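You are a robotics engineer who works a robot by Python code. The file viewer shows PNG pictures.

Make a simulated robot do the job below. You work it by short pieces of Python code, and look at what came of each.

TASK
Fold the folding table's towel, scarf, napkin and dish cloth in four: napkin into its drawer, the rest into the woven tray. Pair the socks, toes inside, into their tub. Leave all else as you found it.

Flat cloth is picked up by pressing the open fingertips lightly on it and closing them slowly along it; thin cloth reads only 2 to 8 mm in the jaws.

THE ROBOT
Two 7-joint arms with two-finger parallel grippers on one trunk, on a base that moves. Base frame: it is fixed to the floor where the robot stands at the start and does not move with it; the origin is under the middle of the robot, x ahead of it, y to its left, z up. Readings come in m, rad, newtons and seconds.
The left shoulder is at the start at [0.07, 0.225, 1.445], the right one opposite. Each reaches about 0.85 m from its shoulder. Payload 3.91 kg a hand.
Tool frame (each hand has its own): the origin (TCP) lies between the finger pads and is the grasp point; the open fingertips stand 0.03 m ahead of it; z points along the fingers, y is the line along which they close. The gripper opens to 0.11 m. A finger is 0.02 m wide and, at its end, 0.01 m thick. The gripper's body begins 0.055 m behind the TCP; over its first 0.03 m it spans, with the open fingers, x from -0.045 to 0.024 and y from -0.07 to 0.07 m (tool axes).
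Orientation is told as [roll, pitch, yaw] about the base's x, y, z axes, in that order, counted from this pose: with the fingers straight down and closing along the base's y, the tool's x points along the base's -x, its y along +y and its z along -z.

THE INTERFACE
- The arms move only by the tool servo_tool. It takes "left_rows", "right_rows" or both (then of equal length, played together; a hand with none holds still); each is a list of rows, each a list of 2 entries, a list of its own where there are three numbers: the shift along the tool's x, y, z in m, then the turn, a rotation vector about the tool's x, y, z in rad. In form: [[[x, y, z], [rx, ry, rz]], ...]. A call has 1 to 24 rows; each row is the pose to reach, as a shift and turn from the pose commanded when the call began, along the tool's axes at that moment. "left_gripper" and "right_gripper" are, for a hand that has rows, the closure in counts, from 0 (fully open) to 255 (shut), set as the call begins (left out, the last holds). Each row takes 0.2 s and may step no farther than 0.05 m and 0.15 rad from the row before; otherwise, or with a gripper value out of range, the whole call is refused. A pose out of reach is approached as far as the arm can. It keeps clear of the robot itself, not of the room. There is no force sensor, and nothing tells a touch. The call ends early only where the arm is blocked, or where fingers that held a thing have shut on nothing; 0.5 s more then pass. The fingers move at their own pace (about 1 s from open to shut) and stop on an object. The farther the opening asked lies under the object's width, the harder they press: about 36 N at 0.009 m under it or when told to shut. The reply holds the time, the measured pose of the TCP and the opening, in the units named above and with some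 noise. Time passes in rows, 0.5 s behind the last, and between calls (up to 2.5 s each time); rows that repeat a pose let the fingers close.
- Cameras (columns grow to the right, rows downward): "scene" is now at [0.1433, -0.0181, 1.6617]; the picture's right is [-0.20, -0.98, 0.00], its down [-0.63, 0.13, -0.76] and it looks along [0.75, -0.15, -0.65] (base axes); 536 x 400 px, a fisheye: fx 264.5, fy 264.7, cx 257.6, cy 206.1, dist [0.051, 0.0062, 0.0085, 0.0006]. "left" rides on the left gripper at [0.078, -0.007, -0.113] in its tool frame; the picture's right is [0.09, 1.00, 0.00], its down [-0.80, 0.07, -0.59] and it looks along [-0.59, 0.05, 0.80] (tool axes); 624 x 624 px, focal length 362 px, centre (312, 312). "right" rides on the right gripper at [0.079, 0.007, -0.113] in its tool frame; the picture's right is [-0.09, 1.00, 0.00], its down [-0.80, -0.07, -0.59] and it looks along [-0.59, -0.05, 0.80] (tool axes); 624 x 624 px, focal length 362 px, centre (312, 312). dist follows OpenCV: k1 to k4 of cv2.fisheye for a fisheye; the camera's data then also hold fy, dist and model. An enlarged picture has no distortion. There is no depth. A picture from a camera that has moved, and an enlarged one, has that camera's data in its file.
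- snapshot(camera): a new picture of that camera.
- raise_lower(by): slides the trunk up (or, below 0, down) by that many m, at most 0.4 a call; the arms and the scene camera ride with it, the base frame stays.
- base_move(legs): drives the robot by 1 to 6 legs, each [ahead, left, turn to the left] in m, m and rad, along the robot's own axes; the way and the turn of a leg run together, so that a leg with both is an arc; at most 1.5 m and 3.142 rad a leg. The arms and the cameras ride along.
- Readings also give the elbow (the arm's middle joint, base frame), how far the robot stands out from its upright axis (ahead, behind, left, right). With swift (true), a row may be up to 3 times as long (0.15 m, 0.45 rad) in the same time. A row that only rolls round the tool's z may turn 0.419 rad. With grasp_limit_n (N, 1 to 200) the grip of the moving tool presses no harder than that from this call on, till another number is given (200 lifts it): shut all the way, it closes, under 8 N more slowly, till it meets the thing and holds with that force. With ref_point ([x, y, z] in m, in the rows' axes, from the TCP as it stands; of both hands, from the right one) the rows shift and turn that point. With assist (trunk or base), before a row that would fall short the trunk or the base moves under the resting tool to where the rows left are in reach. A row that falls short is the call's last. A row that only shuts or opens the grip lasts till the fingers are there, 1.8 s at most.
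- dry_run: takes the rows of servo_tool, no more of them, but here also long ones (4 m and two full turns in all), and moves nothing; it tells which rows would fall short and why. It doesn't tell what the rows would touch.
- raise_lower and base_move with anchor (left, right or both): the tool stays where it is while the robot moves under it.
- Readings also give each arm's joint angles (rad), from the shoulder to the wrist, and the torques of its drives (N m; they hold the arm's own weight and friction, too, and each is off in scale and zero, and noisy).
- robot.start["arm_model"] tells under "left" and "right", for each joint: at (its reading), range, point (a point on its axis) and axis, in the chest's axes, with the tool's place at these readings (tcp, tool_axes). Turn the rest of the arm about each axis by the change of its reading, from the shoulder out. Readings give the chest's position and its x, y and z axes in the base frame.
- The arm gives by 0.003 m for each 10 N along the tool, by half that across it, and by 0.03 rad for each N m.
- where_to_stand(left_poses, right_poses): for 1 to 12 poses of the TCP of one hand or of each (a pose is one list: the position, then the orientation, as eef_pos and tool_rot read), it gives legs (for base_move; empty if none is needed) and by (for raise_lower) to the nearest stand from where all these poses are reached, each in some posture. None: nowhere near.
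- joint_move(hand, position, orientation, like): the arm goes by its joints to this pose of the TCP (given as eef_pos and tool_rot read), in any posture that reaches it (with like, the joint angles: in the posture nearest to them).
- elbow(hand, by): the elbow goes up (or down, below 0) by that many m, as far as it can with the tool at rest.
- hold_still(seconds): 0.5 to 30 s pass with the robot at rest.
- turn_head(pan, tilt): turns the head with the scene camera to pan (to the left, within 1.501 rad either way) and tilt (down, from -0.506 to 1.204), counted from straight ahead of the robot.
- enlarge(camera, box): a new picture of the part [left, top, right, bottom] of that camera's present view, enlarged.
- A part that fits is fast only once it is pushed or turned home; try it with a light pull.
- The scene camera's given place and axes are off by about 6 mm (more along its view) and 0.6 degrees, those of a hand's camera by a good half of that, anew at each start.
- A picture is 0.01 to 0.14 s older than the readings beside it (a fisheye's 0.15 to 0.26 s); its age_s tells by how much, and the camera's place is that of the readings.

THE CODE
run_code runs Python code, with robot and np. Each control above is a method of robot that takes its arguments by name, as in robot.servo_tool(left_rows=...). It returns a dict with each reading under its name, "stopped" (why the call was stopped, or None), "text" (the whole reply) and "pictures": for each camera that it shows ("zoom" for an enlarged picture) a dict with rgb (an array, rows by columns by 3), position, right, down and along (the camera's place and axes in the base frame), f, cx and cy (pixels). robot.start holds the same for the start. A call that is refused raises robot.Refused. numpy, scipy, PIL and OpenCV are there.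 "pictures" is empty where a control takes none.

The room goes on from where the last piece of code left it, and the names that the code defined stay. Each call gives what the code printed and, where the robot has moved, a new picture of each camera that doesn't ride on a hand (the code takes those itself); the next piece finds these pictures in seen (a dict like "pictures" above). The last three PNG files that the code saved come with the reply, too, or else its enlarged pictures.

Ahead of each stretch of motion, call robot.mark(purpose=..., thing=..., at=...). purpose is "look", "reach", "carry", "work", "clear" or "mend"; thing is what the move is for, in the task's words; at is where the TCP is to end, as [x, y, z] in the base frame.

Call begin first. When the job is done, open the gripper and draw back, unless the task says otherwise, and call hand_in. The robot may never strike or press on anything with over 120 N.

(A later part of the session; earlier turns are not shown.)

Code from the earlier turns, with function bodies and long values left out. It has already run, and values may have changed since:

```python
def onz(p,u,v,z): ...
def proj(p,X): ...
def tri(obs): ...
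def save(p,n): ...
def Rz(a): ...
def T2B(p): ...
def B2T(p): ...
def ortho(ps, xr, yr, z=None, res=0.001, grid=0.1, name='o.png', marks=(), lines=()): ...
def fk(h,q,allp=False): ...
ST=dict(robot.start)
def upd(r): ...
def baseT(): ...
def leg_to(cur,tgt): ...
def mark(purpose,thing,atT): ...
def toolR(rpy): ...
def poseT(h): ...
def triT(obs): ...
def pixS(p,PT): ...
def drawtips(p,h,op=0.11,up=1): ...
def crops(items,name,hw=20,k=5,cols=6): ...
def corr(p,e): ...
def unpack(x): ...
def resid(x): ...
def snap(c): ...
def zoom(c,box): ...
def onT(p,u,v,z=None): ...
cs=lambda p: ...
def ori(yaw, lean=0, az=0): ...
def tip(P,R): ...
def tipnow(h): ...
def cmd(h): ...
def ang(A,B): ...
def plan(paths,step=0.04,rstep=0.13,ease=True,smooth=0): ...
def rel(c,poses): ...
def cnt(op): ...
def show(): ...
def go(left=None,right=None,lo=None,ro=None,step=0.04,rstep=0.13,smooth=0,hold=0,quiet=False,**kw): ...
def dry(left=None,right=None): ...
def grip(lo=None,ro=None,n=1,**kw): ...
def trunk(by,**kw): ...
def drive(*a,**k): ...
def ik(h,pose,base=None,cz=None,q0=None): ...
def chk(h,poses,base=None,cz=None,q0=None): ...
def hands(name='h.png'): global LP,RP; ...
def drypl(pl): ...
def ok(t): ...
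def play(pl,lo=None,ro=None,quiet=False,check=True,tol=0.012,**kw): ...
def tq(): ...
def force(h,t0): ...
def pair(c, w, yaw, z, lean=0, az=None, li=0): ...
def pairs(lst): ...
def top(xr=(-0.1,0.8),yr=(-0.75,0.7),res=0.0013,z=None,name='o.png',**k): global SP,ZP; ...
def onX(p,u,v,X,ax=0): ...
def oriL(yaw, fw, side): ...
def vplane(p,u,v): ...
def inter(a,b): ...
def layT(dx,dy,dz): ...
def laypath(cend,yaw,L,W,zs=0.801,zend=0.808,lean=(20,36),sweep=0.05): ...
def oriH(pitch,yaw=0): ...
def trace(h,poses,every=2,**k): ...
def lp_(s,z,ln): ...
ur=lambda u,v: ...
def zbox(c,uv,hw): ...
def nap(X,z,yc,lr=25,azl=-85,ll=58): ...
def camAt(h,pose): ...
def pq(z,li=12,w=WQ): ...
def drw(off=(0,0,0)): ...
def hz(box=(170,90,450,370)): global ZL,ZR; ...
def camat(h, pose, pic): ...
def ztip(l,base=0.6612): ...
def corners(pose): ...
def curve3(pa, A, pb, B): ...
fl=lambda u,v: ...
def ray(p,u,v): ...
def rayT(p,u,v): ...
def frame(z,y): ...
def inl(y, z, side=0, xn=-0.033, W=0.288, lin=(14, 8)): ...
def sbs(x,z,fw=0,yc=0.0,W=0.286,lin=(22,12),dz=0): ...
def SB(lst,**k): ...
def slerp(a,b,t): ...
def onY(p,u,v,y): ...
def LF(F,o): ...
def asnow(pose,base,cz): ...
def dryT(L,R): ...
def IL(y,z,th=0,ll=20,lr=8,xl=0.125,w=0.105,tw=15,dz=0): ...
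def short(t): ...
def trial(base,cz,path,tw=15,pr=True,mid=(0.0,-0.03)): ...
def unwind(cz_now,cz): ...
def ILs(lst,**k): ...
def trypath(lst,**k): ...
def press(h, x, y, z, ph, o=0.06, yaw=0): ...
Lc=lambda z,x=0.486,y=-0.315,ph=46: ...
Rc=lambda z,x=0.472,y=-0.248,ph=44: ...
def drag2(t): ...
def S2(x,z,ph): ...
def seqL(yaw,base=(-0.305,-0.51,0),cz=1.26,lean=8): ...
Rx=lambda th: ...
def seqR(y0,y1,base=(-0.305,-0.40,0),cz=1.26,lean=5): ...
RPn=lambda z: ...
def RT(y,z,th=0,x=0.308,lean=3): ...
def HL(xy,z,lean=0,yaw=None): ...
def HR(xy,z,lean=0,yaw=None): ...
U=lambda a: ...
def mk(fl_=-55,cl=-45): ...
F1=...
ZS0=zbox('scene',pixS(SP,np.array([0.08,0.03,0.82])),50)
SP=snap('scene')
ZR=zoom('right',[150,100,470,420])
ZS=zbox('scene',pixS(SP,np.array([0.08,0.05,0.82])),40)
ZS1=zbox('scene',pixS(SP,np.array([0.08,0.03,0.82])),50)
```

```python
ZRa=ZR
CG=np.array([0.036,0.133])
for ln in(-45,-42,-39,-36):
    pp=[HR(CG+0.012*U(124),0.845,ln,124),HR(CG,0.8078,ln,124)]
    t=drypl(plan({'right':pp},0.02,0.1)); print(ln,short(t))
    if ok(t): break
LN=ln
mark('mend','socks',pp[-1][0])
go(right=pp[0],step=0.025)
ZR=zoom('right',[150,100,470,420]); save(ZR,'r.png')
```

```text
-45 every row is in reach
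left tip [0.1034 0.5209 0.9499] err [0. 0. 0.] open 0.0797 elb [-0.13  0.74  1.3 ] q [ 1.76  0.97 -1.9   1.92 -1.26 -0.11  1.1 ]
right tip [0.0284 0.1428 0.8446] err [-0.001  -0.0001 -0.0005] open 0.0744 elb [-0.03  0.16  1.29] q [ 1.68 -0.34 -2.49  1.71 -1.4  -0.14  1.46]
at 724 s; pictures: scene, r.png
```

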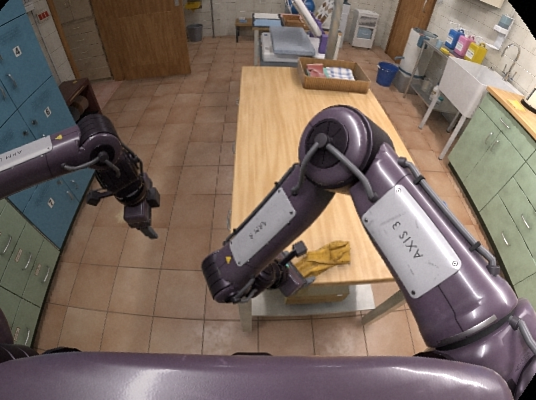

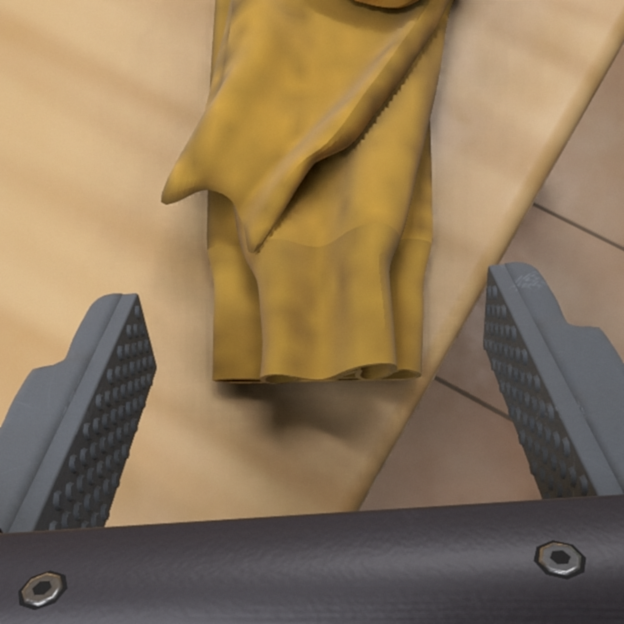

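```python
a=triT([(ZRa,226,464),(ZR,164,202)]); b=triT([(ZRa,304,473),(ZR,255,251)]); print(a,b)
c1=onT(ZR,213,380,z=0.803); c2=onT(ZR,422,376,z=0.803); print(np.round(c1,4),np.round(c2,4))
cm=(c1+c2)[:2]/2; e=(c1-c2)[:2]; az=np.degrees(np.arctan2(e[1],e[0])); print('mid',cm,'edge az',az,'width',np.linalg.norm(e))
u=U(az-90); print('toe tips in from the cuff edge',(a[0][:2]-cm)@u,(b[0][:2]-cm)@u)
print('table edge',np.round(onT(ZR,436,376,z=0.8),4),np.round(onT(ZR,535,204,z=0.8),4))
```

```text
(array([0.0815, 0.1331, 0.8284]), array([0.0001, 0.0001])) (array([0.0573, 0.1304, 0.8184]), array([0.0003, 0.0003]))
[0.0527 0.1651 0.803 ] [0.0017 0.1345 0.803 ]
mid [0.0272 0.1498] edge az 31.02872818288361 width 0.0594134567545741
toe tips in from the cuff edge 0.042332948164025934 0.03217228169543704
table edge [-0.0016  0.1319  0.8   ] [-0.0015  0.0728  0.8   ]
at 724 s; pictures: none, as the robot has not moved
```

```python
CG=cm+0.017*u; g=HR(CG,0.808,-45,121)
lift=[HR((0.044,0.122),0.86,-25,118),HR((0.062,0.07),0.95,10,108),HR((0.078,-0.01),1.05,32,95),HR((0.085,-0.07),1.13,38,85)]
t=drypl(plan({'right':[g]+lift},0.03,0.12)); print(short(t))
mark('mend','socks',g[0])
go(right=[HR(CG,0.822,-45,121),g],ro=0.069,step=0.015,quiet=True)
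ZR0=zoom('right',[170,130,450,410])
grip(ro=0,grasp_limit_n=7.8)
ZR=zoom('right',[170,130,450,410]); save(np.hstack([ZR0['rgb'],ZR['rgb']]),'r.png')
```

```text
every row is in reach
left tip [0.1033 0.5212 0.95  ] err [0. 0. 0.] open 0.0797 elb [-0.13  0.74  1.3 ] q [ 1.76  0.97 -1.92  1.92 -1.25 -0.11  1.1 ]
right tip [0.0353 0.1349 0.8083] err [-0.0007 -0.0002  0.0002] open 0.0072 elb [-0.03  0.15  1.25] q [ 1.53 -0.31 -2.52  1.54 -1.41 -0.19  1.41]
at 730 s; pictures: scene, r.png
```

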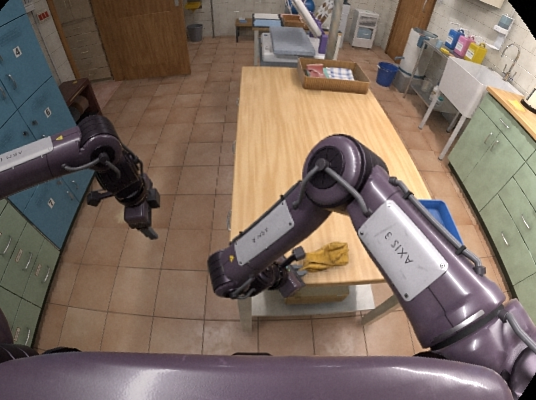

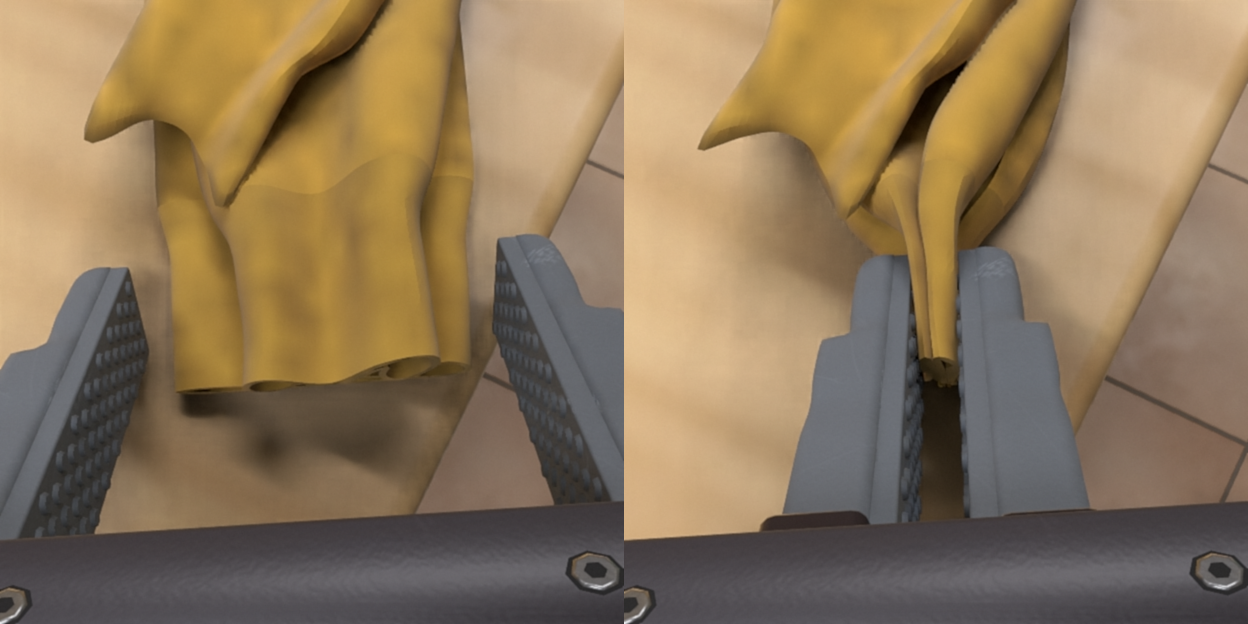

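```python
mark('mend','socks',lift[-1][0])
go(right=lift,ro=0,step=0.03,rstep=0.12,smooth=1,grasp_limit_n=14)
SP=snap('scene'); ZS=zbox('scene',pixS(SP,np.array([0.09,-0.06,0.95])),75); save(ZS,'zs.png'); hands()
```

```text
left tip [0.1034 0.5195 0.9504] err [0. 0. 0.] open 0.0797 elb [-0.13  0.74  1.3 ] q [ 1.77  0.97 -1.92  1.92 -1.25 -0.1   1.1 ]
right tip [ 0.0845 -0.0696  1.13  ] err [-0.0005  0.0004 -0.    ] open 0.0067 elb [-0.23 -0.23  1.33] q [ 2.32  1.29 -2.15  1.55 -1.47  0.82  0.4 ]
at 735 s; pictures: scene, zs.png, h.png
```

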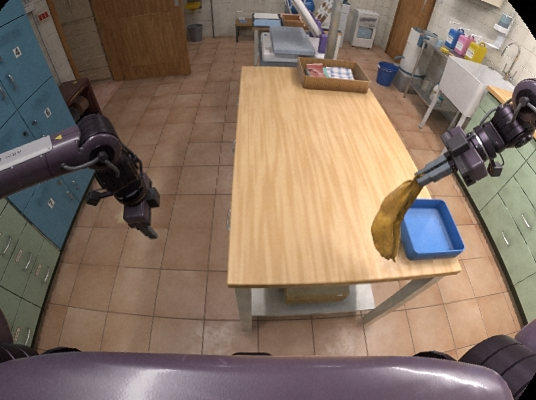

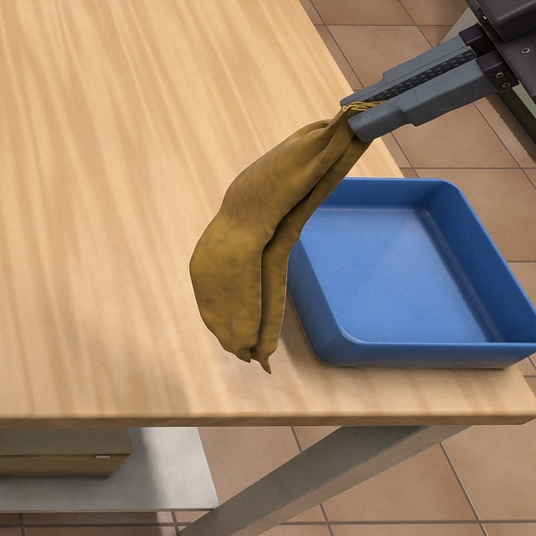

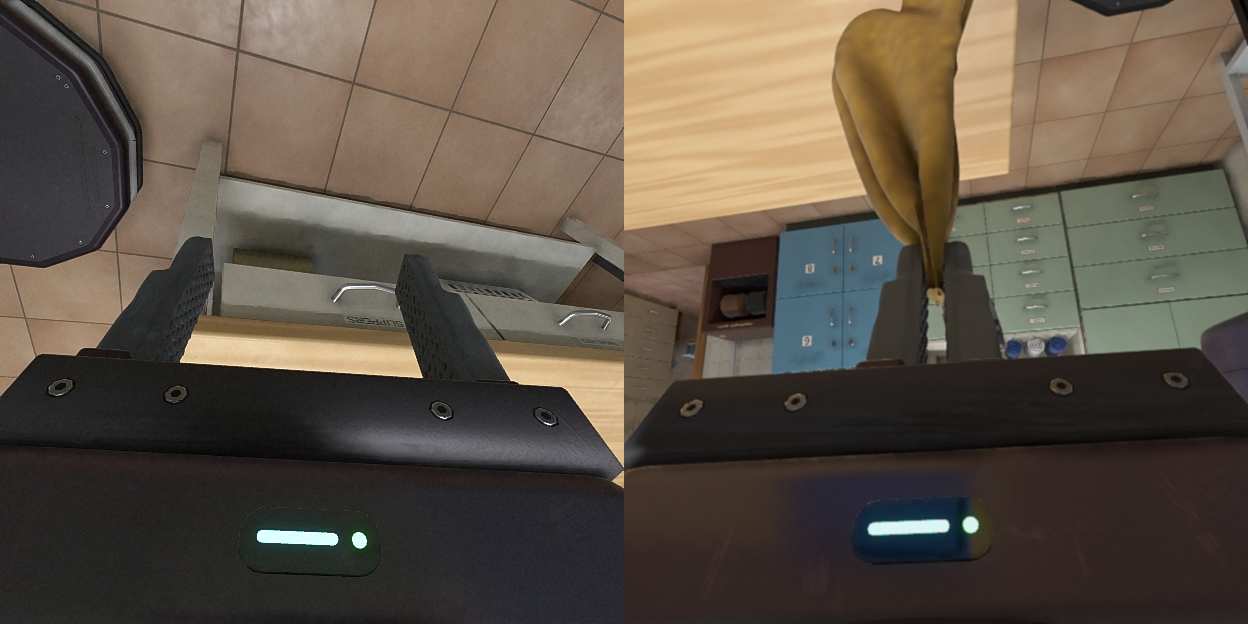

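```python
print([np.round(onY(ZS,268,372,y),3) for y in(-0.06,-0.08,-0.10,-0.12)])
BS=(-0.383,0.39,0)
lay=[HR((0.11,-0.07),1.118,34,82),HR((0.122,-0.035),1.09,28,80),HR((0.13,0.02),1.045,20,80),HR((0.135,0.085),0.975,5,88),HR((0.125,0.145),0.905,-15,100),HR((0.095,0.195),0.845,-34,112),HR((0.078,0.222),0.814,-43,116)]
toe=[HR((0.085,-0.03),0.86,30,68),HR((0.085,-0.03),0.807,45,68)]
seq=[asnow(p,BS,1.27) for p in [cmd('right')]+lay+toe]; print(short(dryT(None,seq)))
chk('right',[cmd('right')]+lay+toe,base=BS);
```

```text
[array([-0.02 , -0.06 ,  0.952]), array([-0.006, -0.08 ,  0.92 ]), array([ 0.008, -0.1  ,  0.887]), array([ 0.023, -0.12 ,  0.855])]
right hand would fall short: row 1, 2 (row 1: joint 3, 5 at its end (1 is at the shoulder); short by 0.058 m and 0.0 rad
right [ 0.083 -0.088  1.154] err 0.0361 [ 2.44  1.17 -2.55  1.18 -1.45  0.99  0.05] elbow [-0.22 -0.11  1.36]
right [ 0.108 -0.087  1.143] err 0.0117 [ 2.35  1.06 -2.55  1.09 -1.45  1.02  0.06] elbow [-0.19 -0.09  1.37]
right [ 0.12  -0.049  1.116] err 0.0000 [ 2.32  1.09 -2.45  1.26 -1.35  0.84  0.3 ] elbow [-0.19 -0.09  1.37]
right [0.128 0.01  1.073] err 0.0000 [ 2.24  1.07 -2.38  1.48 -1.21  0.62  0.58] elbow [-0.18 -0.09  1.36]
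right [0.135 0.082 1.005] err 0.0000 [ 2.07  0.83 -2.35  1.6  -1.11  0.38  0.76] elbow [-0.12 -0.05  1.36]
right [0.124 0.153 0.934] err 0.0000 [ 1.9   0.46 -2.36  1.63 -1.13  0.11  0.92] elbow [-0.05  0.04  1.35]
right [0.089 0.211 0.87 ] err 0.0000 [ 1.7   0.06 -2.42  1.58 -1.27 -0.13  1.14] elbow [-0.01  0.16  1.3 ]
right [0.069 0.24  0.836] err 0.0000 [ 1.55 -0.16 -2.48  1.45 -1.37 -0.19  1.24] elbow [-0.02  0.23  1.25]
right [ 0.079 -0.044  0.886] err 0.0000 [ 1.73  1.31 -2.33  1.43 -0.68  0.57  0.63] elbow [-0.22 -0.12  1.28]
right [ 0.077 -0.05   0.828] err 0.0000 [ 1.28  1.23 -2.16  1.17 -0.22  0.88  0.73] elbow [-0.2  -0.11  1.23]
at 737 s; pictures: scene
```

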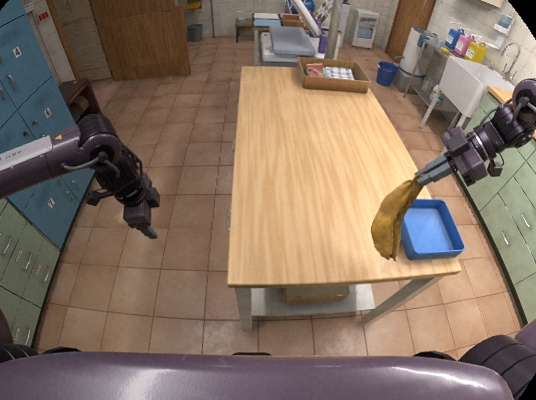

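```python
mark('mend','socks',lay[-1][0])
go(right=[HR((0.115,-0.06),1.115,33,82),HR((0.128,-0.032),1.088,27,80)],step=0.025,quiet=True)
drive([-0.383,0.39,0.0],anchor='right')
ZS0=zbox('scene',pixS(snap('scene'),np.array([0.09,0.0,0.9])),75)
lay=[HR((0.134,0.02),1.045,20,80),HR((0.138,0.085),0.975,5,88),HR((0.128,0.145),0.905,-15,100),HR((0.10,0.195),0.848,-34,112),HR((0.083,0.222),0.816,-43,116)]
go(right=lay,step=0.028,smooth=1)
SP=snap('scene'); ZS=zbox('scene',pixS(SP,np.array([0.09,0.07,0.82])),65); save(np.hstack([ZS0['rgb'],ZS['rgb']]),'zs.png'); RP=snap('right'); save(RP,'r.png')
```

```text
legs [[-0.     0.118  0.003]] base [-0.3794  0.3933  0.0023]
left tip [0.1025 0.6426 0.9501] err [0. 0. 0.] open 0.0797 elb [-0.13  0.86  1.3 ] q [ 1.76  0.97 -1.92  1.92 -1.25 -0.11  1.1 ]
right tip [0.0824 0.2231 0.8167] err [-0.0006  0.0011  0.0008] open 0.0067 elb [-0.01  0.21  1.24] q [ 1.52 -0.08 -2.39  1.45 -1.45 -0.28  1.22]
at 746 s; pictures: scene, zs.png, r.png
```

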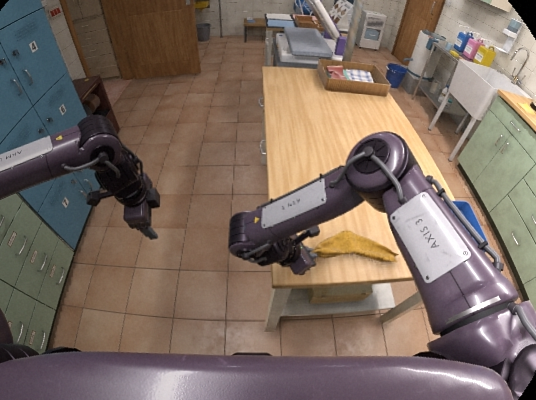

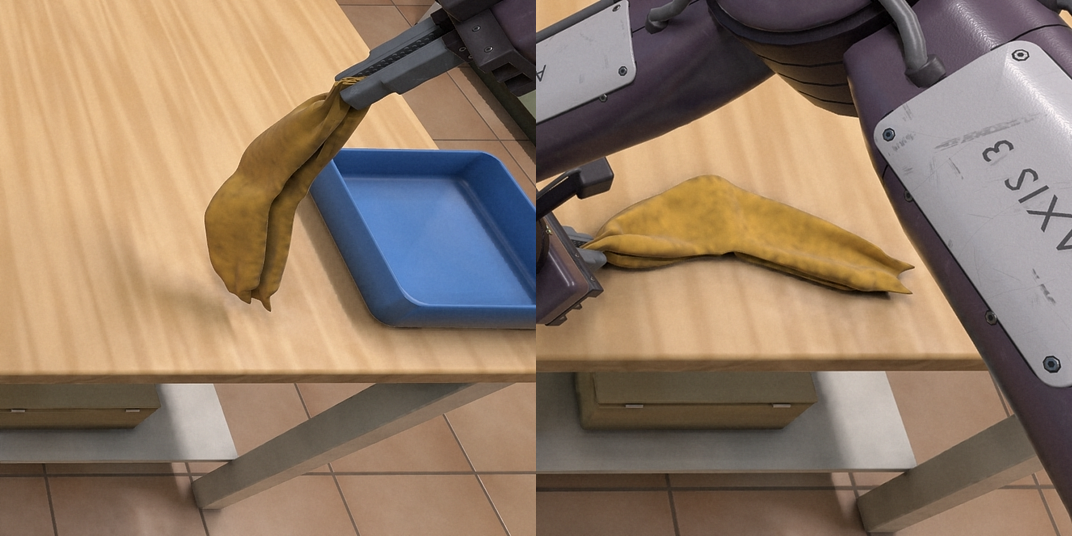

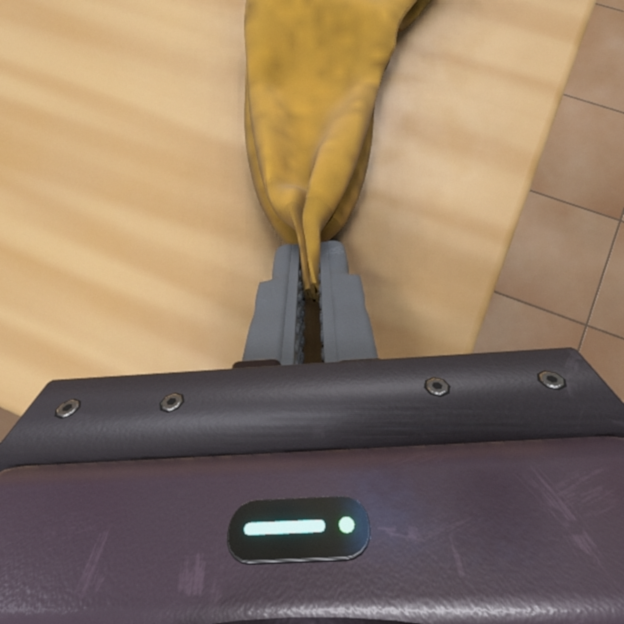

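```python
ortho([ZS],(0.0,0.22),(-0.12,0.28),z=0.81,res=0.0005,grid=0.05,name='o.png')
ta=onT(ZS,379,267,z=0.815); tb=onT(ZS,376,293,z=0.815); print(np.round(ta,3),np.round(tb,3))
tm=(ta+tb)[:2]/2; TG=tm+0.03*U(70)
mv=[HR((0.075,0.225),0.85,-38,114),HR((0.09,0.15),0.895,-10,100),HR((0.085,0.04),0.89,22,80),HR(TG-0.02*U(70),0.86,40,70)]
t=drypl(plan({'right':mv+[HR(TG,0.808,46,70)]},0.035,0.14)); print(short(t))
mark('reach','socks',mv[-1][0])
grip(ro=0.05,quiet=True)
go(right=mv,ro=0.078,step=0.035,rstep=0.14,smooth=1)
SP=snap('scene'); ZS=zbox('scene',pixS(SP,np.array([0.09,0.07,0.82])),65); save(ZS,'zs.png'); RP=snap('right'); save(RP,'r.png')
```

```text
[ 0.073 -0.053  0.815] [ 0.05  -0.042  0.815]
every row is in reach
left tip [0.1026 0.6407 0.9504] err [0. 0. 0.] open 0.0797 elb [-0.13  0.86  1.3 ] q [ 1.76  0.97 -1.92  1.92 -1.25 -0.11  1.1 ]
right tip [ 0.0652 -0.0387  0.8592] err [ 0.0004 -0.0004 -0.0008] open 0.0782 elb [-0.24 -0.12  1.26] q [ 1.5   1.4  -2.12  1.35 -0.66  0.76  0.48]
at 751 s; pictures: scene, o.png, zs.png, r.png
```

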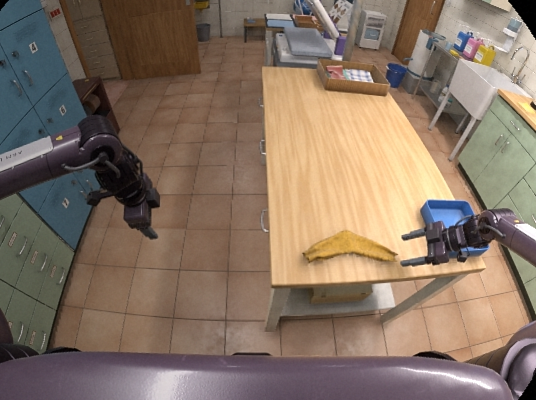

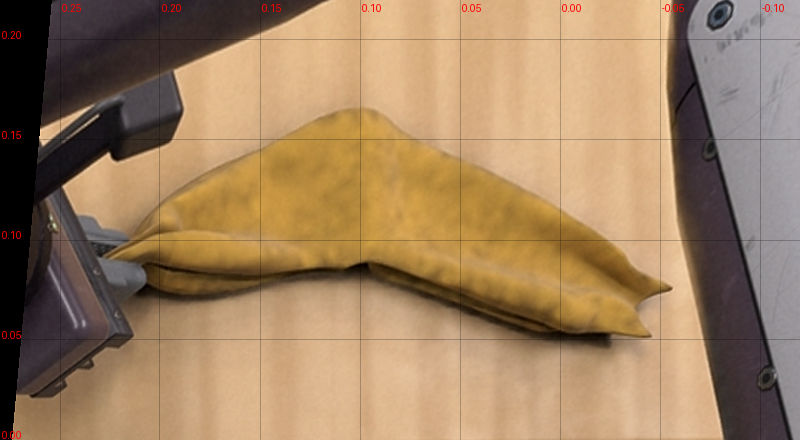

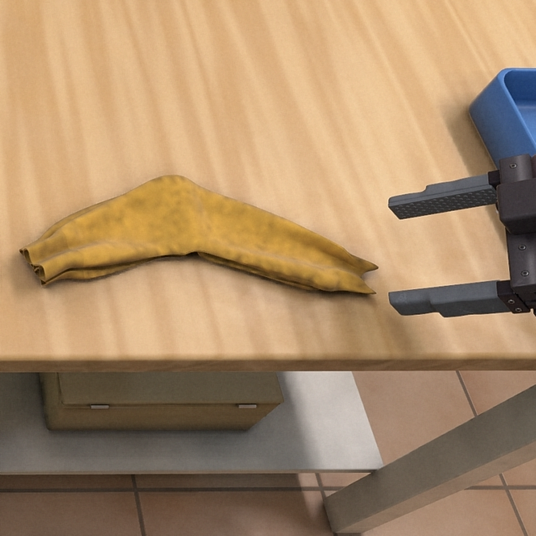

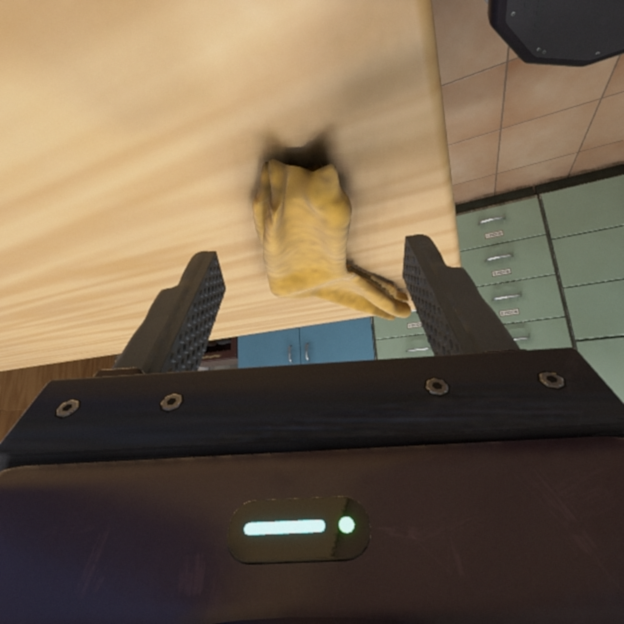

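```python
ZR=zoom('right',[235,120,375,260]); save(ZR,'r.png'); ZS2=zbox('scene',pixS(SP,np.array([0.075,-0.01,0.81])),24); save(ZS2,'zs.png')
```

```text
at 751 s; pictures: r.png, zs.png
```

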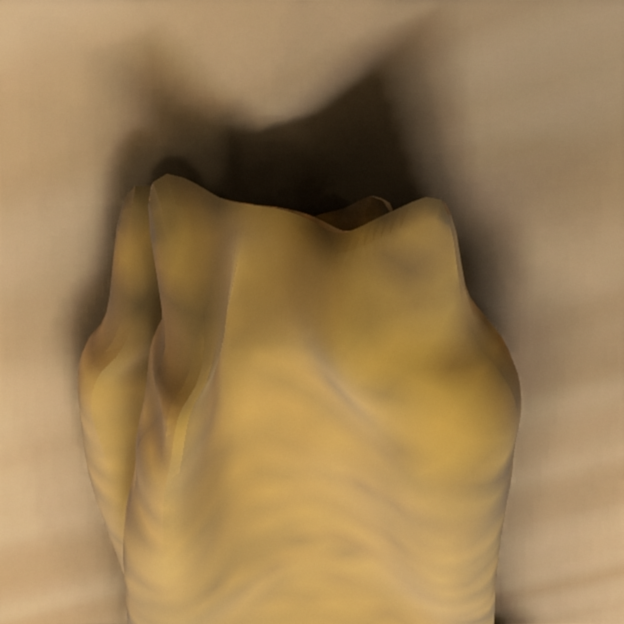

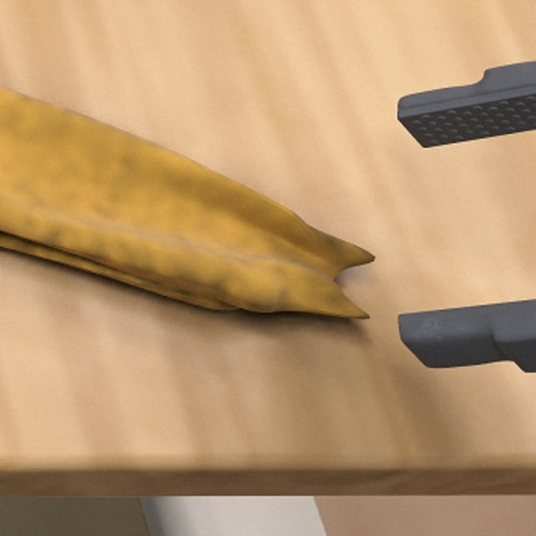

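```python
ta=triT([(ZR,166,176),(ZS2,374,259)]); tb=triT([(ZR,432,198),(ZS2,369,317)]); print(ta,tb)
for uv in((135,188),(375,197),(82,370)): print('lower',[np.round(onT(ZR,*uv,z=z),3) for z in(0.803,0.808)])
print('shoulder near',triT([(ZR,520,400),(ZS2,268,311)]),'lower shoulder near',np.round(onT(ZS2,222,310,z=0.804),3))
ortho([ZS],(0.0,0.22),(-0.12,0.28),z=0.81,res=0.0005,grid=0.05,name='o.png');
```

```text
(array([ 0.0744, -0.054 ,  0.8115]), array([0.0003, 0.0003])) (array([ 0.0503, -0.0421,  0.8145]), array([0.0005, 0.0005]))
lower [array([ 0.084, -0.044,  0.803]), array([ 0.081, -0.049,  0.808])]
lower [array([ 0.061, -0.03 ,  0.803]), array([ 0.059, -0.036,  0.808])]
lower [array([ 0.11 , -0.014,  0.803]), array([ 0.105, -0.022,  0.808])]
shoulder near (array([ 0.0522, -0.0047,  0.8175]), array([0.0015, 0.0015])) lower shoulder near [0.057 0.005 0.804]
at 751 s; pictures: o.png
```

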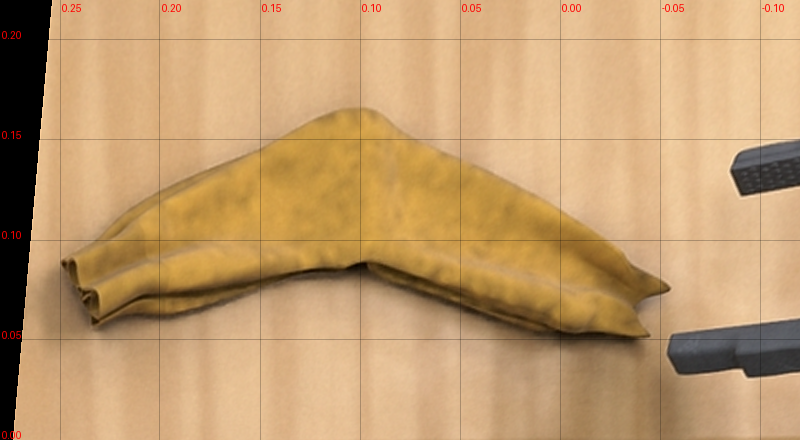

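```python
TG=np.array([0.079,-0.0136]); P1=np.array([0.104,0.041]); g=HR(TG,0.808,46,66)
for fl_ in(-70,-66,-62,-58,-54,-50):
    F1=[HR(P1-0.05*U(66),0.843,12,68),HR(P1-0.026*U(66),0.861,-20,72),HR(P1+0.006*U(80),0.866,-48,80),HR(P1+0.034*U(82),0.853,fl_,85)]
    t=drypl(plan({'right':[g]+F1+[HR(P1+0.07*U(84),0.86,fl_+8,90)]},0.02,0.13)); print(fl_,short(t))
    if ok(t): break
mark('reach','socks',g[0])
go(right=[HR(TG-0.006*U(66),0.826,45,66),g],ro=0.078,step=0.018,quiet=True)
ZR0=zoom('right',[170,130,450,410])
grip(ro=0,grasp_limit_n=7.8)
ZR=zoom('right',[170,130,450,410]); save(np.hstack([ZR0['rgb'],ZR['rgb']]),'r.png'); ZS=zbox('scene',pixS(SP,np.array([0.09,0.07,0.82])),65); save(ZS,'zs.png')
```

```text
-70 right hand would fall short: row 17, 18, 19, 20, 21, 22 (row 17: joint 3, 5 at its end (1 is at the shoulder); short by 0.004 m and 0.052 rad
-66 right hand would fall short: row 18, 19, 20, 21, 22 (row 18: joint 3, 5 at its end (1 is at the shoulder); short by 0.013 m and 0.122 rad
-62 right hand would fall short: row 18, 19, 20, 21 (row 18: joint 3, 5 at its end (1 is at the shoulder); short by 0.019 m and 0.157 rad
-58 right hand would fall short: row 18, 19, 20 (row 18: joint 3, 5 at its end (1 is at the shoulder); short by 0.019 m and 0.105 rad
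-54 right hand would fall short: row 18, 19 (row 18: joint 3, 5 at its end (1 is at the shoulder); short by 0.01 m and 0.052 rad
-50 every row is in reach
left tip [0.1025 0.6407 0.9504] err [0. 0. 0.] open 0.0797 elb [-0.13  0.86  1.3 ] q [ 1.76  0.97 -1.92  1.92 -1.25 -0.11  1.1 ]
right tip [ 0.079  -0.0133  0.8076] err [-0.      0.0002 -0.0004] open 0.0067 elb [-0.22 -0.11  1.23] q [ 1.2   1.3  -2.04  1.26 -0.26  0.81  0.71]
at 758 s; pictures: scene, r.png, zs.png
```

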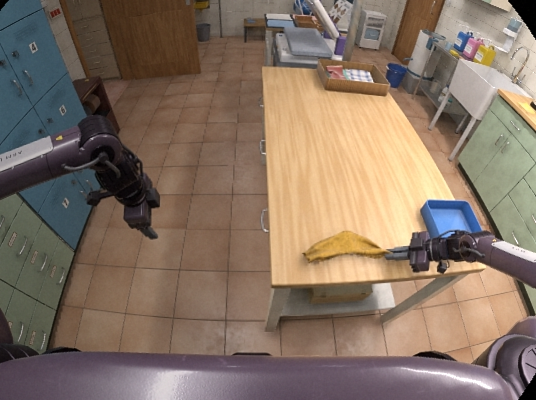

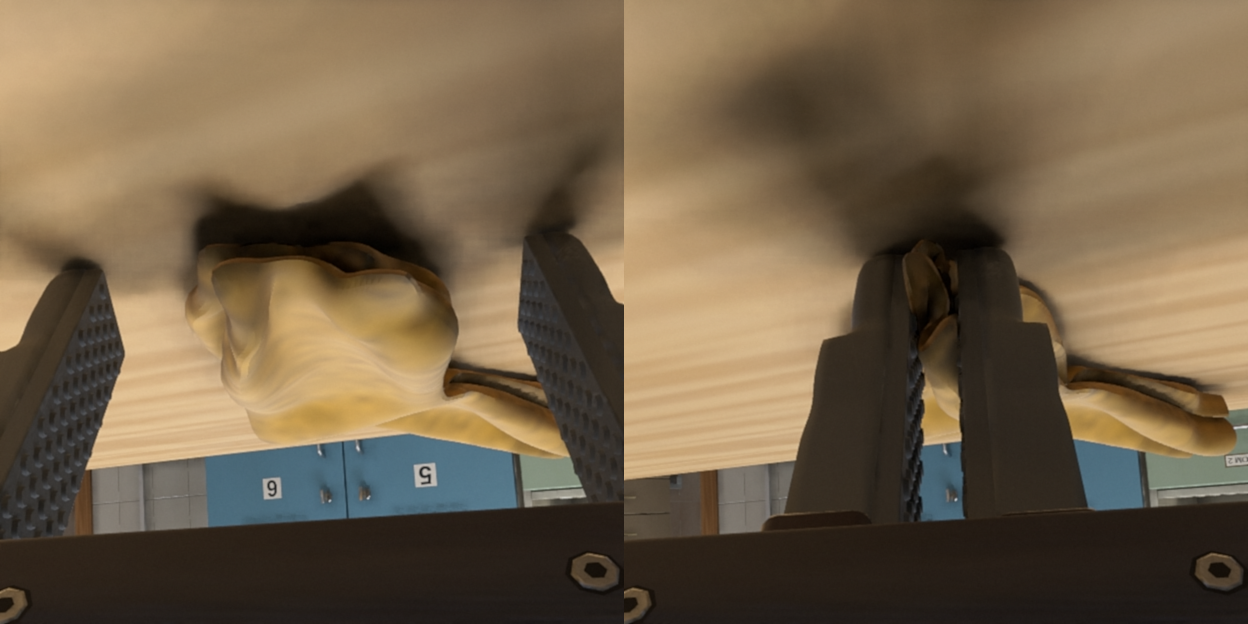

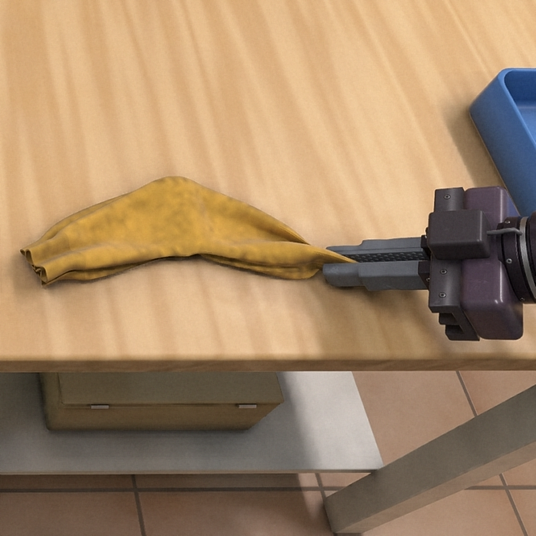

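```python
F1=[HR(P1-0.051*U(66),0.843,12,69),HR(P1-0.028*U(66),0.861,-20,76),HR(P1+0.002*U(80),0.866,-47,88)]
mark('work','socks',HR(P1+0.034*U(82),0.853,-55,95)[0])
go(right=F1,ro=0,step=0.015,rstep=0.12,grasp_limit_n=12)
SP=snap('scene'); ZS=zbox('scene',pixS(SP,np.array([0.09,0.09,0.82])),50); save(ZS,'zs.png'); ZR=zoom('right',[150,100,470,420]); save(ZR,'r.png')
for yw in(92,98,104):
  for fl_ in(-64,-60,-56,-52):
    t=drypl(plan({'right':[HR(P1+0.034*U(82),0.853,fl_,yw),HR(P1+0.07*U(84),0.86,fl_+8,yw)]},0.02,0.13))
    if ok(t): print(yw,fl_); break
```

```text
left tip [0.1026 0.6424 0.95  ] err [0. 0. 0.] open 0.0797 elb [-0.13  0.86  1.3 ] q [ 1.76  0.97 -1.92  1.93 -1.25 -0.11  1.1 ]
right tip [0.1042 0.0443 0.8661] err [-0.0001  0.0013  0.0001] open 0.0065 elb [-0.02  0.11  1.28] q [ 1.64  0.25 -2.47  1.37 -1.47 -0.09  1.18]
92 -52
98 -56
104 -56
at 762 s; pictures: scene, zs.png, r.png
```

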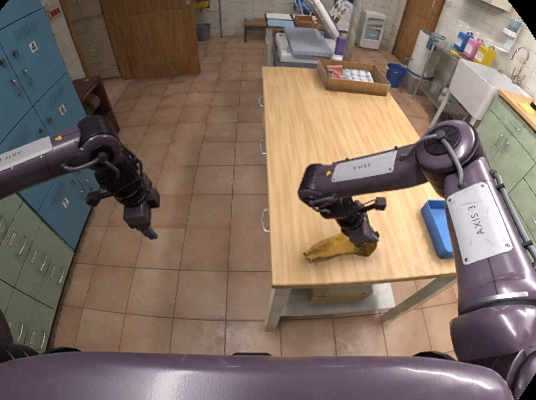

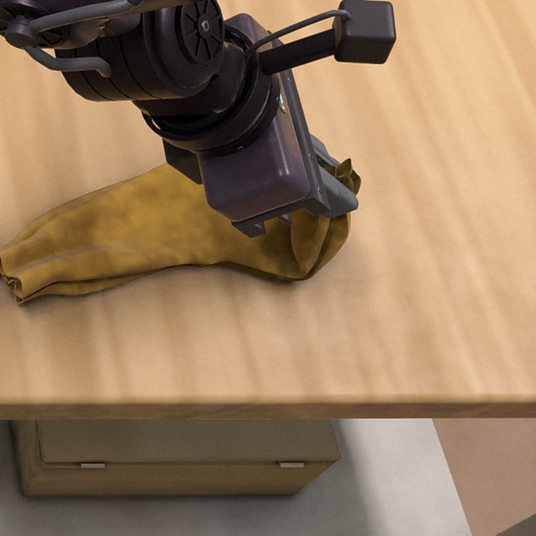

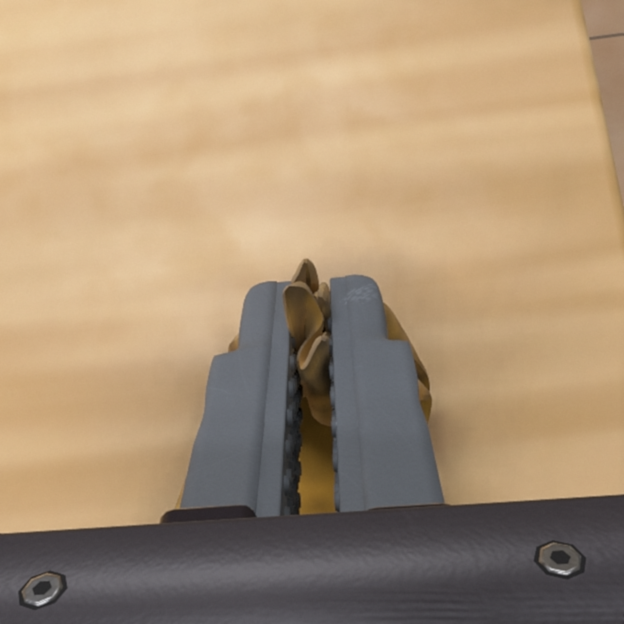

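```python
print('hinge near',np.round(onT(ZS,305,279,z=0.805),3))
go(right=[HR((0.107,0.062),0.862,-54,94),HR((0.109,0.079),0.852,-56,98)],step=0.012,rstep=0.1,quiet=True)
ZS0=zbox('scene',pixS(SP,np.array([0.09,0.09,0.82])),50)
mark('clear','socks',HR((0.09,0.19),0.885,-42,106)[0])
go(right=[HR((0.110,0.088),0.851,-55,98),HR((0.111,0.10),0.851,-54,98),HR((0.111,0.112),0.853,-53,98)],ro=0.03,step=0.012,quiet=True)
go(right=[HR((0.108,0.14),0.87,-48,100),HR((0.09,0.19),0.885,-42,106)],ro=0.07,step=0.022)
SP=snap('scene'); ZS=zbox('scene',pixS(SP,np.array([0.09,0.09,0.82])),50); save(np.hstack([ZS0['rgb'],ZS['rgb']]),'zs.png'); ZR=zoom('right',[130,60,490,420]); save(ZR,'r.png')
```

```text
hinge near [0.077 0.048 0.805]
DRY: right hand would fall short: row 3, 4, 5 (row 3: joint 3, 5 at its end (1 is at the shoulder); short by 0.01 m and 0.052 rad; another posture of the arm reaches the last pose; with assist the robot looks for a place from which the rows are in reach)
Traceback (most recent call last):
  File "code321", line 2, in <module>
    go(right=[HR((0.107,0.062),0.862,-54,94),HR((0.109,0.079),0.852,-56,98)],step=0.012,rstep=0.1,quiet=True)
    ~~^^^^^^^^^^^^^^^^^^^^^^^^^^^^^^^^^^^^^^^^^^^^^^^^^^^^^^^^^^^^^^^^^^^^^^^^^^^^^^^^^^^^^^^^^^^^^^^^^^^^^^^
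  File "code16", line 53, in go
    return play(pl,lo,ro,quiet,**kw)
  File "code20", line 7, in play
    if not ok(t): print('DRY:',t); raise RuntimeError('not moved')
                                   ^^^^^^^^^^^^^^^^^^^^^^^^^^^^^^^
RuntimeError: not moved
at 762 s; pictures: scene
```

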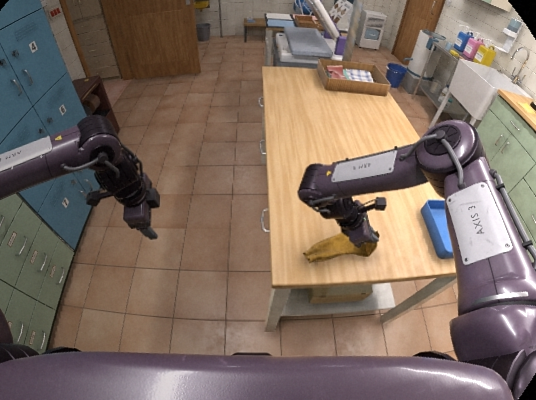

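```python
A_=[HR((0.107,0.062),0.862,-50,94),HR((0.109,0.079),0.852,-54,99)]
B_=[HR((0.110,0.088),0.851,-54,99),HR((0.111,0.10),0.851,-53,99),HR((0.111,0.112),0.853,-52,99)]
C_=[HR((0.108,0.14),0.87,-47,101),HR((0.09,0.19),0.885,-42,106)]
t=drypl(plan({'right':A_+B_+C_},0.012,0.1)); print(short(t))
if ok(t):
    go(right=A_,step=0.012,rstep=0.1,quiet=True)
    ZS0=zbox('scene',pixS(SP,np.array([0.09,0.09,0.82])),50)
    mark('clear','socks',C_[-1][0])
    go(right=B_,ro=0.03,step=0.012,quiet=True)
    go(right=C_,ro=0.07,step=0.022)
    SP=snap('scene'); ZS=zbox('scene',pixS(SP,np.array([0.09,0.09,0.82])),50); save(np.hstack([ZS0['rgb'],ZS['rgb']]),'zs.png'); ZR=zoom('right',[130,60,490,420]); save(ZR,'r.png')
```

```text
every row is in reach
left tip [0.1028 0.6424 0.95  ] err [0. 0. 0.] open 0.0797 elb [-0.13  0.86  1.3 ] q [ 1.76  0.97 -1.92  1.92 -1.25 -0.11  1.1 ]
right tip [0.0896 0.1908 0.8849] err [-0.0004  0.0007 -0.0001] open 0.0694 elb [-0.02  0.19  1.32] q [ 1.77 -0.04 -2.44  1.61 -1.4  -0.02  1.3 ]
at 767 s; pictures: scene, zs.png, r.png
```

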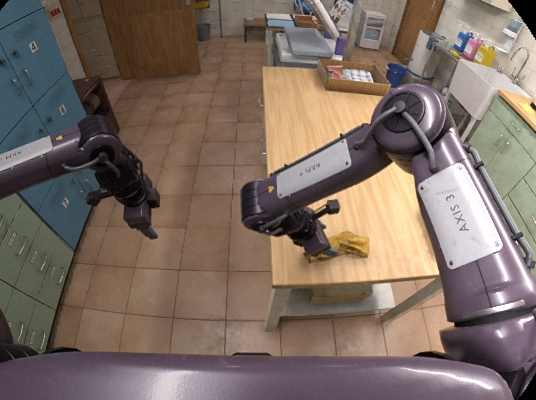

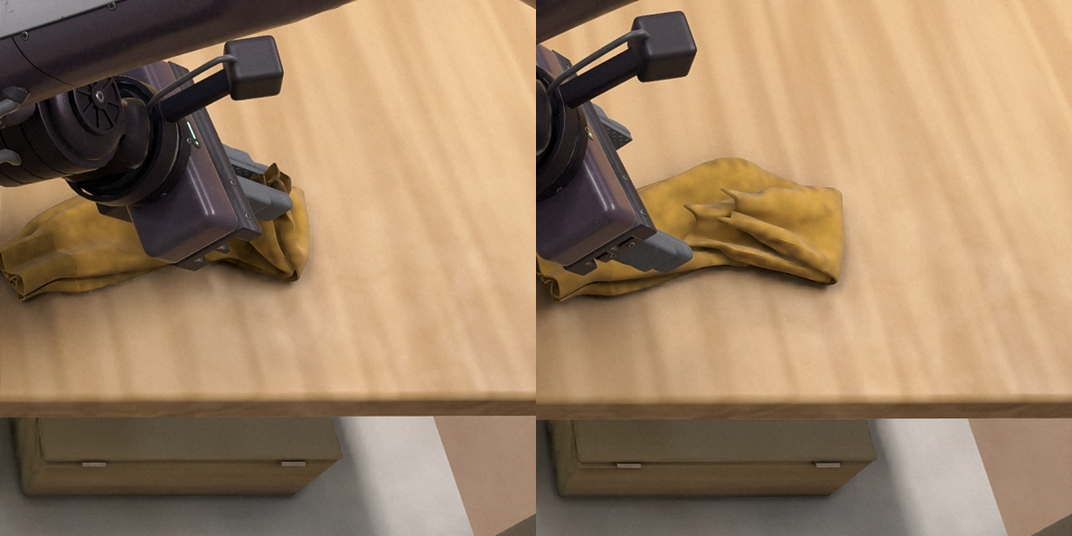

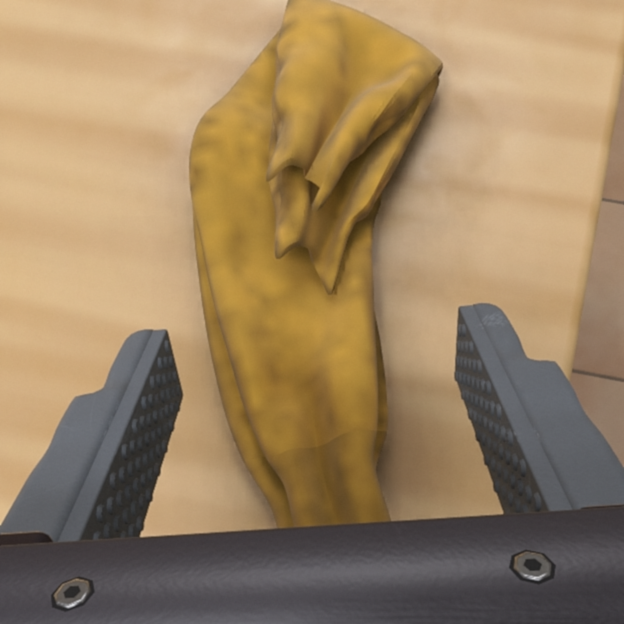

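```python
for n,a,b in(('F far',(280,257),(148,205)),('F near',(333,293),(150,240)),('N far',(270,178),(185,188)),('N near',(313,208),(185,219)),('fold near',(441,66),(299,282)),('fold far',(291,0),(304,189))): print(n,*triT([(ZR,*a),(ZS,*b)]))
ZSo=zbox('scene',pixS(SP,np.array([0.1,0.13,0.82])),42); ortho([ZSo],(0.03,0.2),(0.0,0.28),z=0.815,res=0.0004,grid=0.02,name='o.png');
```

```text
F far [0.1143 0.1486 0.831 ] [0.0011 0.0011]
F near [0.0939 0.152  0.8228] [0.004 0.004]
N far [0.1225 0.125  0.8384] [0.0008 0.0008]
N near [0.1083 0.1247 0.8231] [0.0019 0.0019]
fold near [0.0735 0.0532 0.8071] [0.0002 0.0002]
fold far [0.1395 0.0333 0.8065] [0.002 0.002]
at 767 s; pictures: o.png
```

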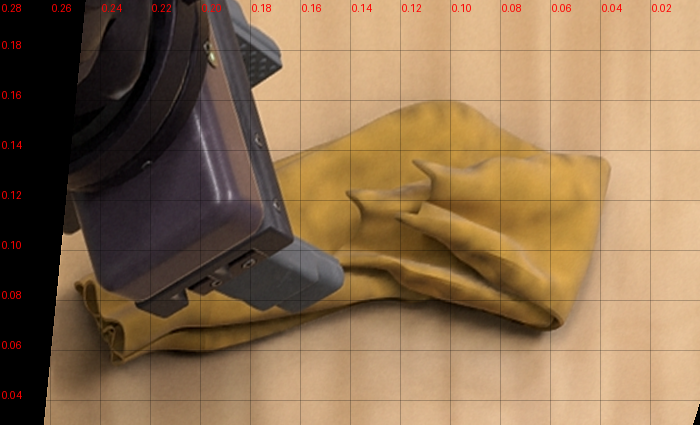

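```python
CG=np.array([0.079,0.226])
mark('reach','socks',HR(CG,0.808,-45,112)[0])
go(right=[HR((0.08,0.222),0.868,-44,110),HR(CG+0.008*U(112),0.842,-45,112)],step=0.025)
ZR=zoom('right',[150,100,470,420]); save(ZR,'r.png')
```

```text
left tip [0.1026 0.6426 0.95  ] err [0. 0. 0.] open 0.0797 elb [-0.13  0.86  1.3 ] q [ 1.76  0.97 -1.92  1.92 -1.25 -0.11  1.1 ]
right tip [0.0761 0.2333 0.8422] err [ 0.0002 -0.0001  0.0002] open 0.0694 elb [-0.02  0.25  1.27] q [ 1.62 -0.21 -2.48  1.48 -1.42 -0.07  1.32]
at 768 s; pictures: scene, r.png
```

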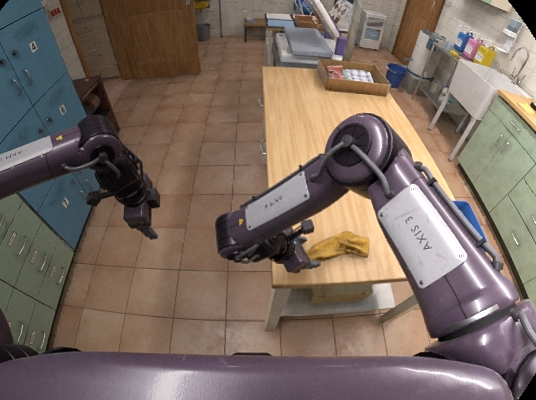

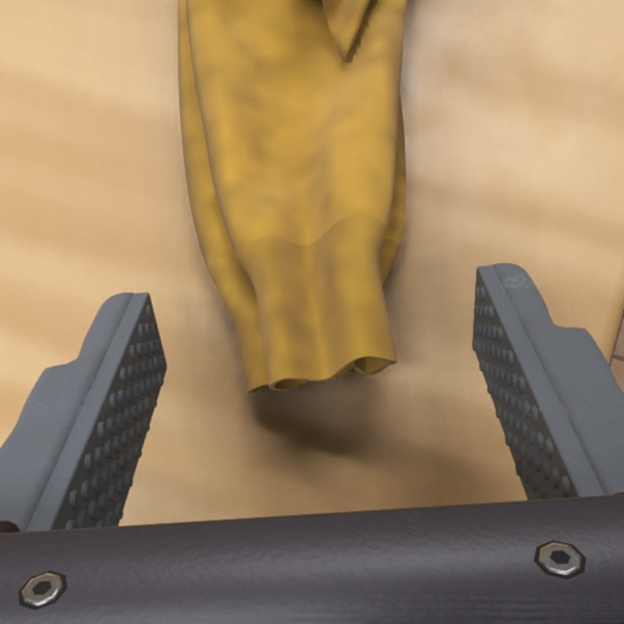

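```python
c1=onT(ZR,249,392,z=0.808); c2=onT(ZR,396,362,z=0.815); print(np.round(c1,3),np.round(c2,3))
cm=(c1+c2)[:2]/2; CG=cm-0.017*U(112); print(CG); g=HR(CG,0.808,-45,112); P2=np.array([0.107,0.147])
F2=[HR(P2+0.072*U(110),0.85,-15,109),HR(P2+0.043*U(108),0.879,15,103),HR(P2+0.002*U(100),0.889,42,96)]
F3=[HR(P2-0.036*U(92),0.878,54,92),HR(P2-0.058*U(90),0.86,60,90)]
t=drypl(plan({'right':[g]+F2+F3},0.02,0.13)); print(short(t))
if ok(t):
    go(right=g,step=0.018,quiet=True); grip(ro=0,grasp_limit_n=7.8)
    ZR=zoom('right',[150,100,470,420]); save(ZR,'r.png')
    if 0.004<ST['right_opening']<0.011:
        mark('work','socks',F3[-1][0])
        go(right=F2,ro=0,step=0.016,rstep=0.12,grasp_limit_n=12)
        SP=snap('scene'); ZS=zbox('scene',pixS(SP,np.array([0.1,0.11,0.83])),45); save(ZS,'zs.png'); ZR2=zoom('right',[130,20,490,380]); save(np.hstack([ZR['rgb'],ZR2['rgb']]),'r.png')
```

```text
[0.092 0.251 0.808] [0.056 0.232 0.815]
[0.0801 0.2259]
every row is in reach
left tip [0.1026 0.6426 0.95  ] err [0. 0. 0.] open 0.0797 elb [-0.13  0.86  1.3 ] q [ 1.76  0.97 -1.92  1.92 -1.25 -0.11  1.1 ]
right tip [0.0801 0.2254 0.8086] err [-0.     -0.0004  0.0005] open 0.007 elb [-0.02  0.25  1.25] q [ 1.53 -0.22 -2.53  1.38 -1.38 -0.11  1.3 ]
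left tip [0.1026 0.6412 0.9504] err [0. 0. 0.] open 0.0797 elb [-0.13  0.86  1.3 ] q [ 1.77  0.97 -1.92  1.93 -1.25 -0.1   1.1 ]
right tip [0.1064 0.149  0.8887] err [-0.0001  0.0001 -0.0003] open 0.0067 elb [-0.14 -0.08  1.26] q [ 1.58  1.03 -2.1   1.44 -0.76  0.75  0.45]
at 778 s; pictures: scene, zs.png, r.png
```

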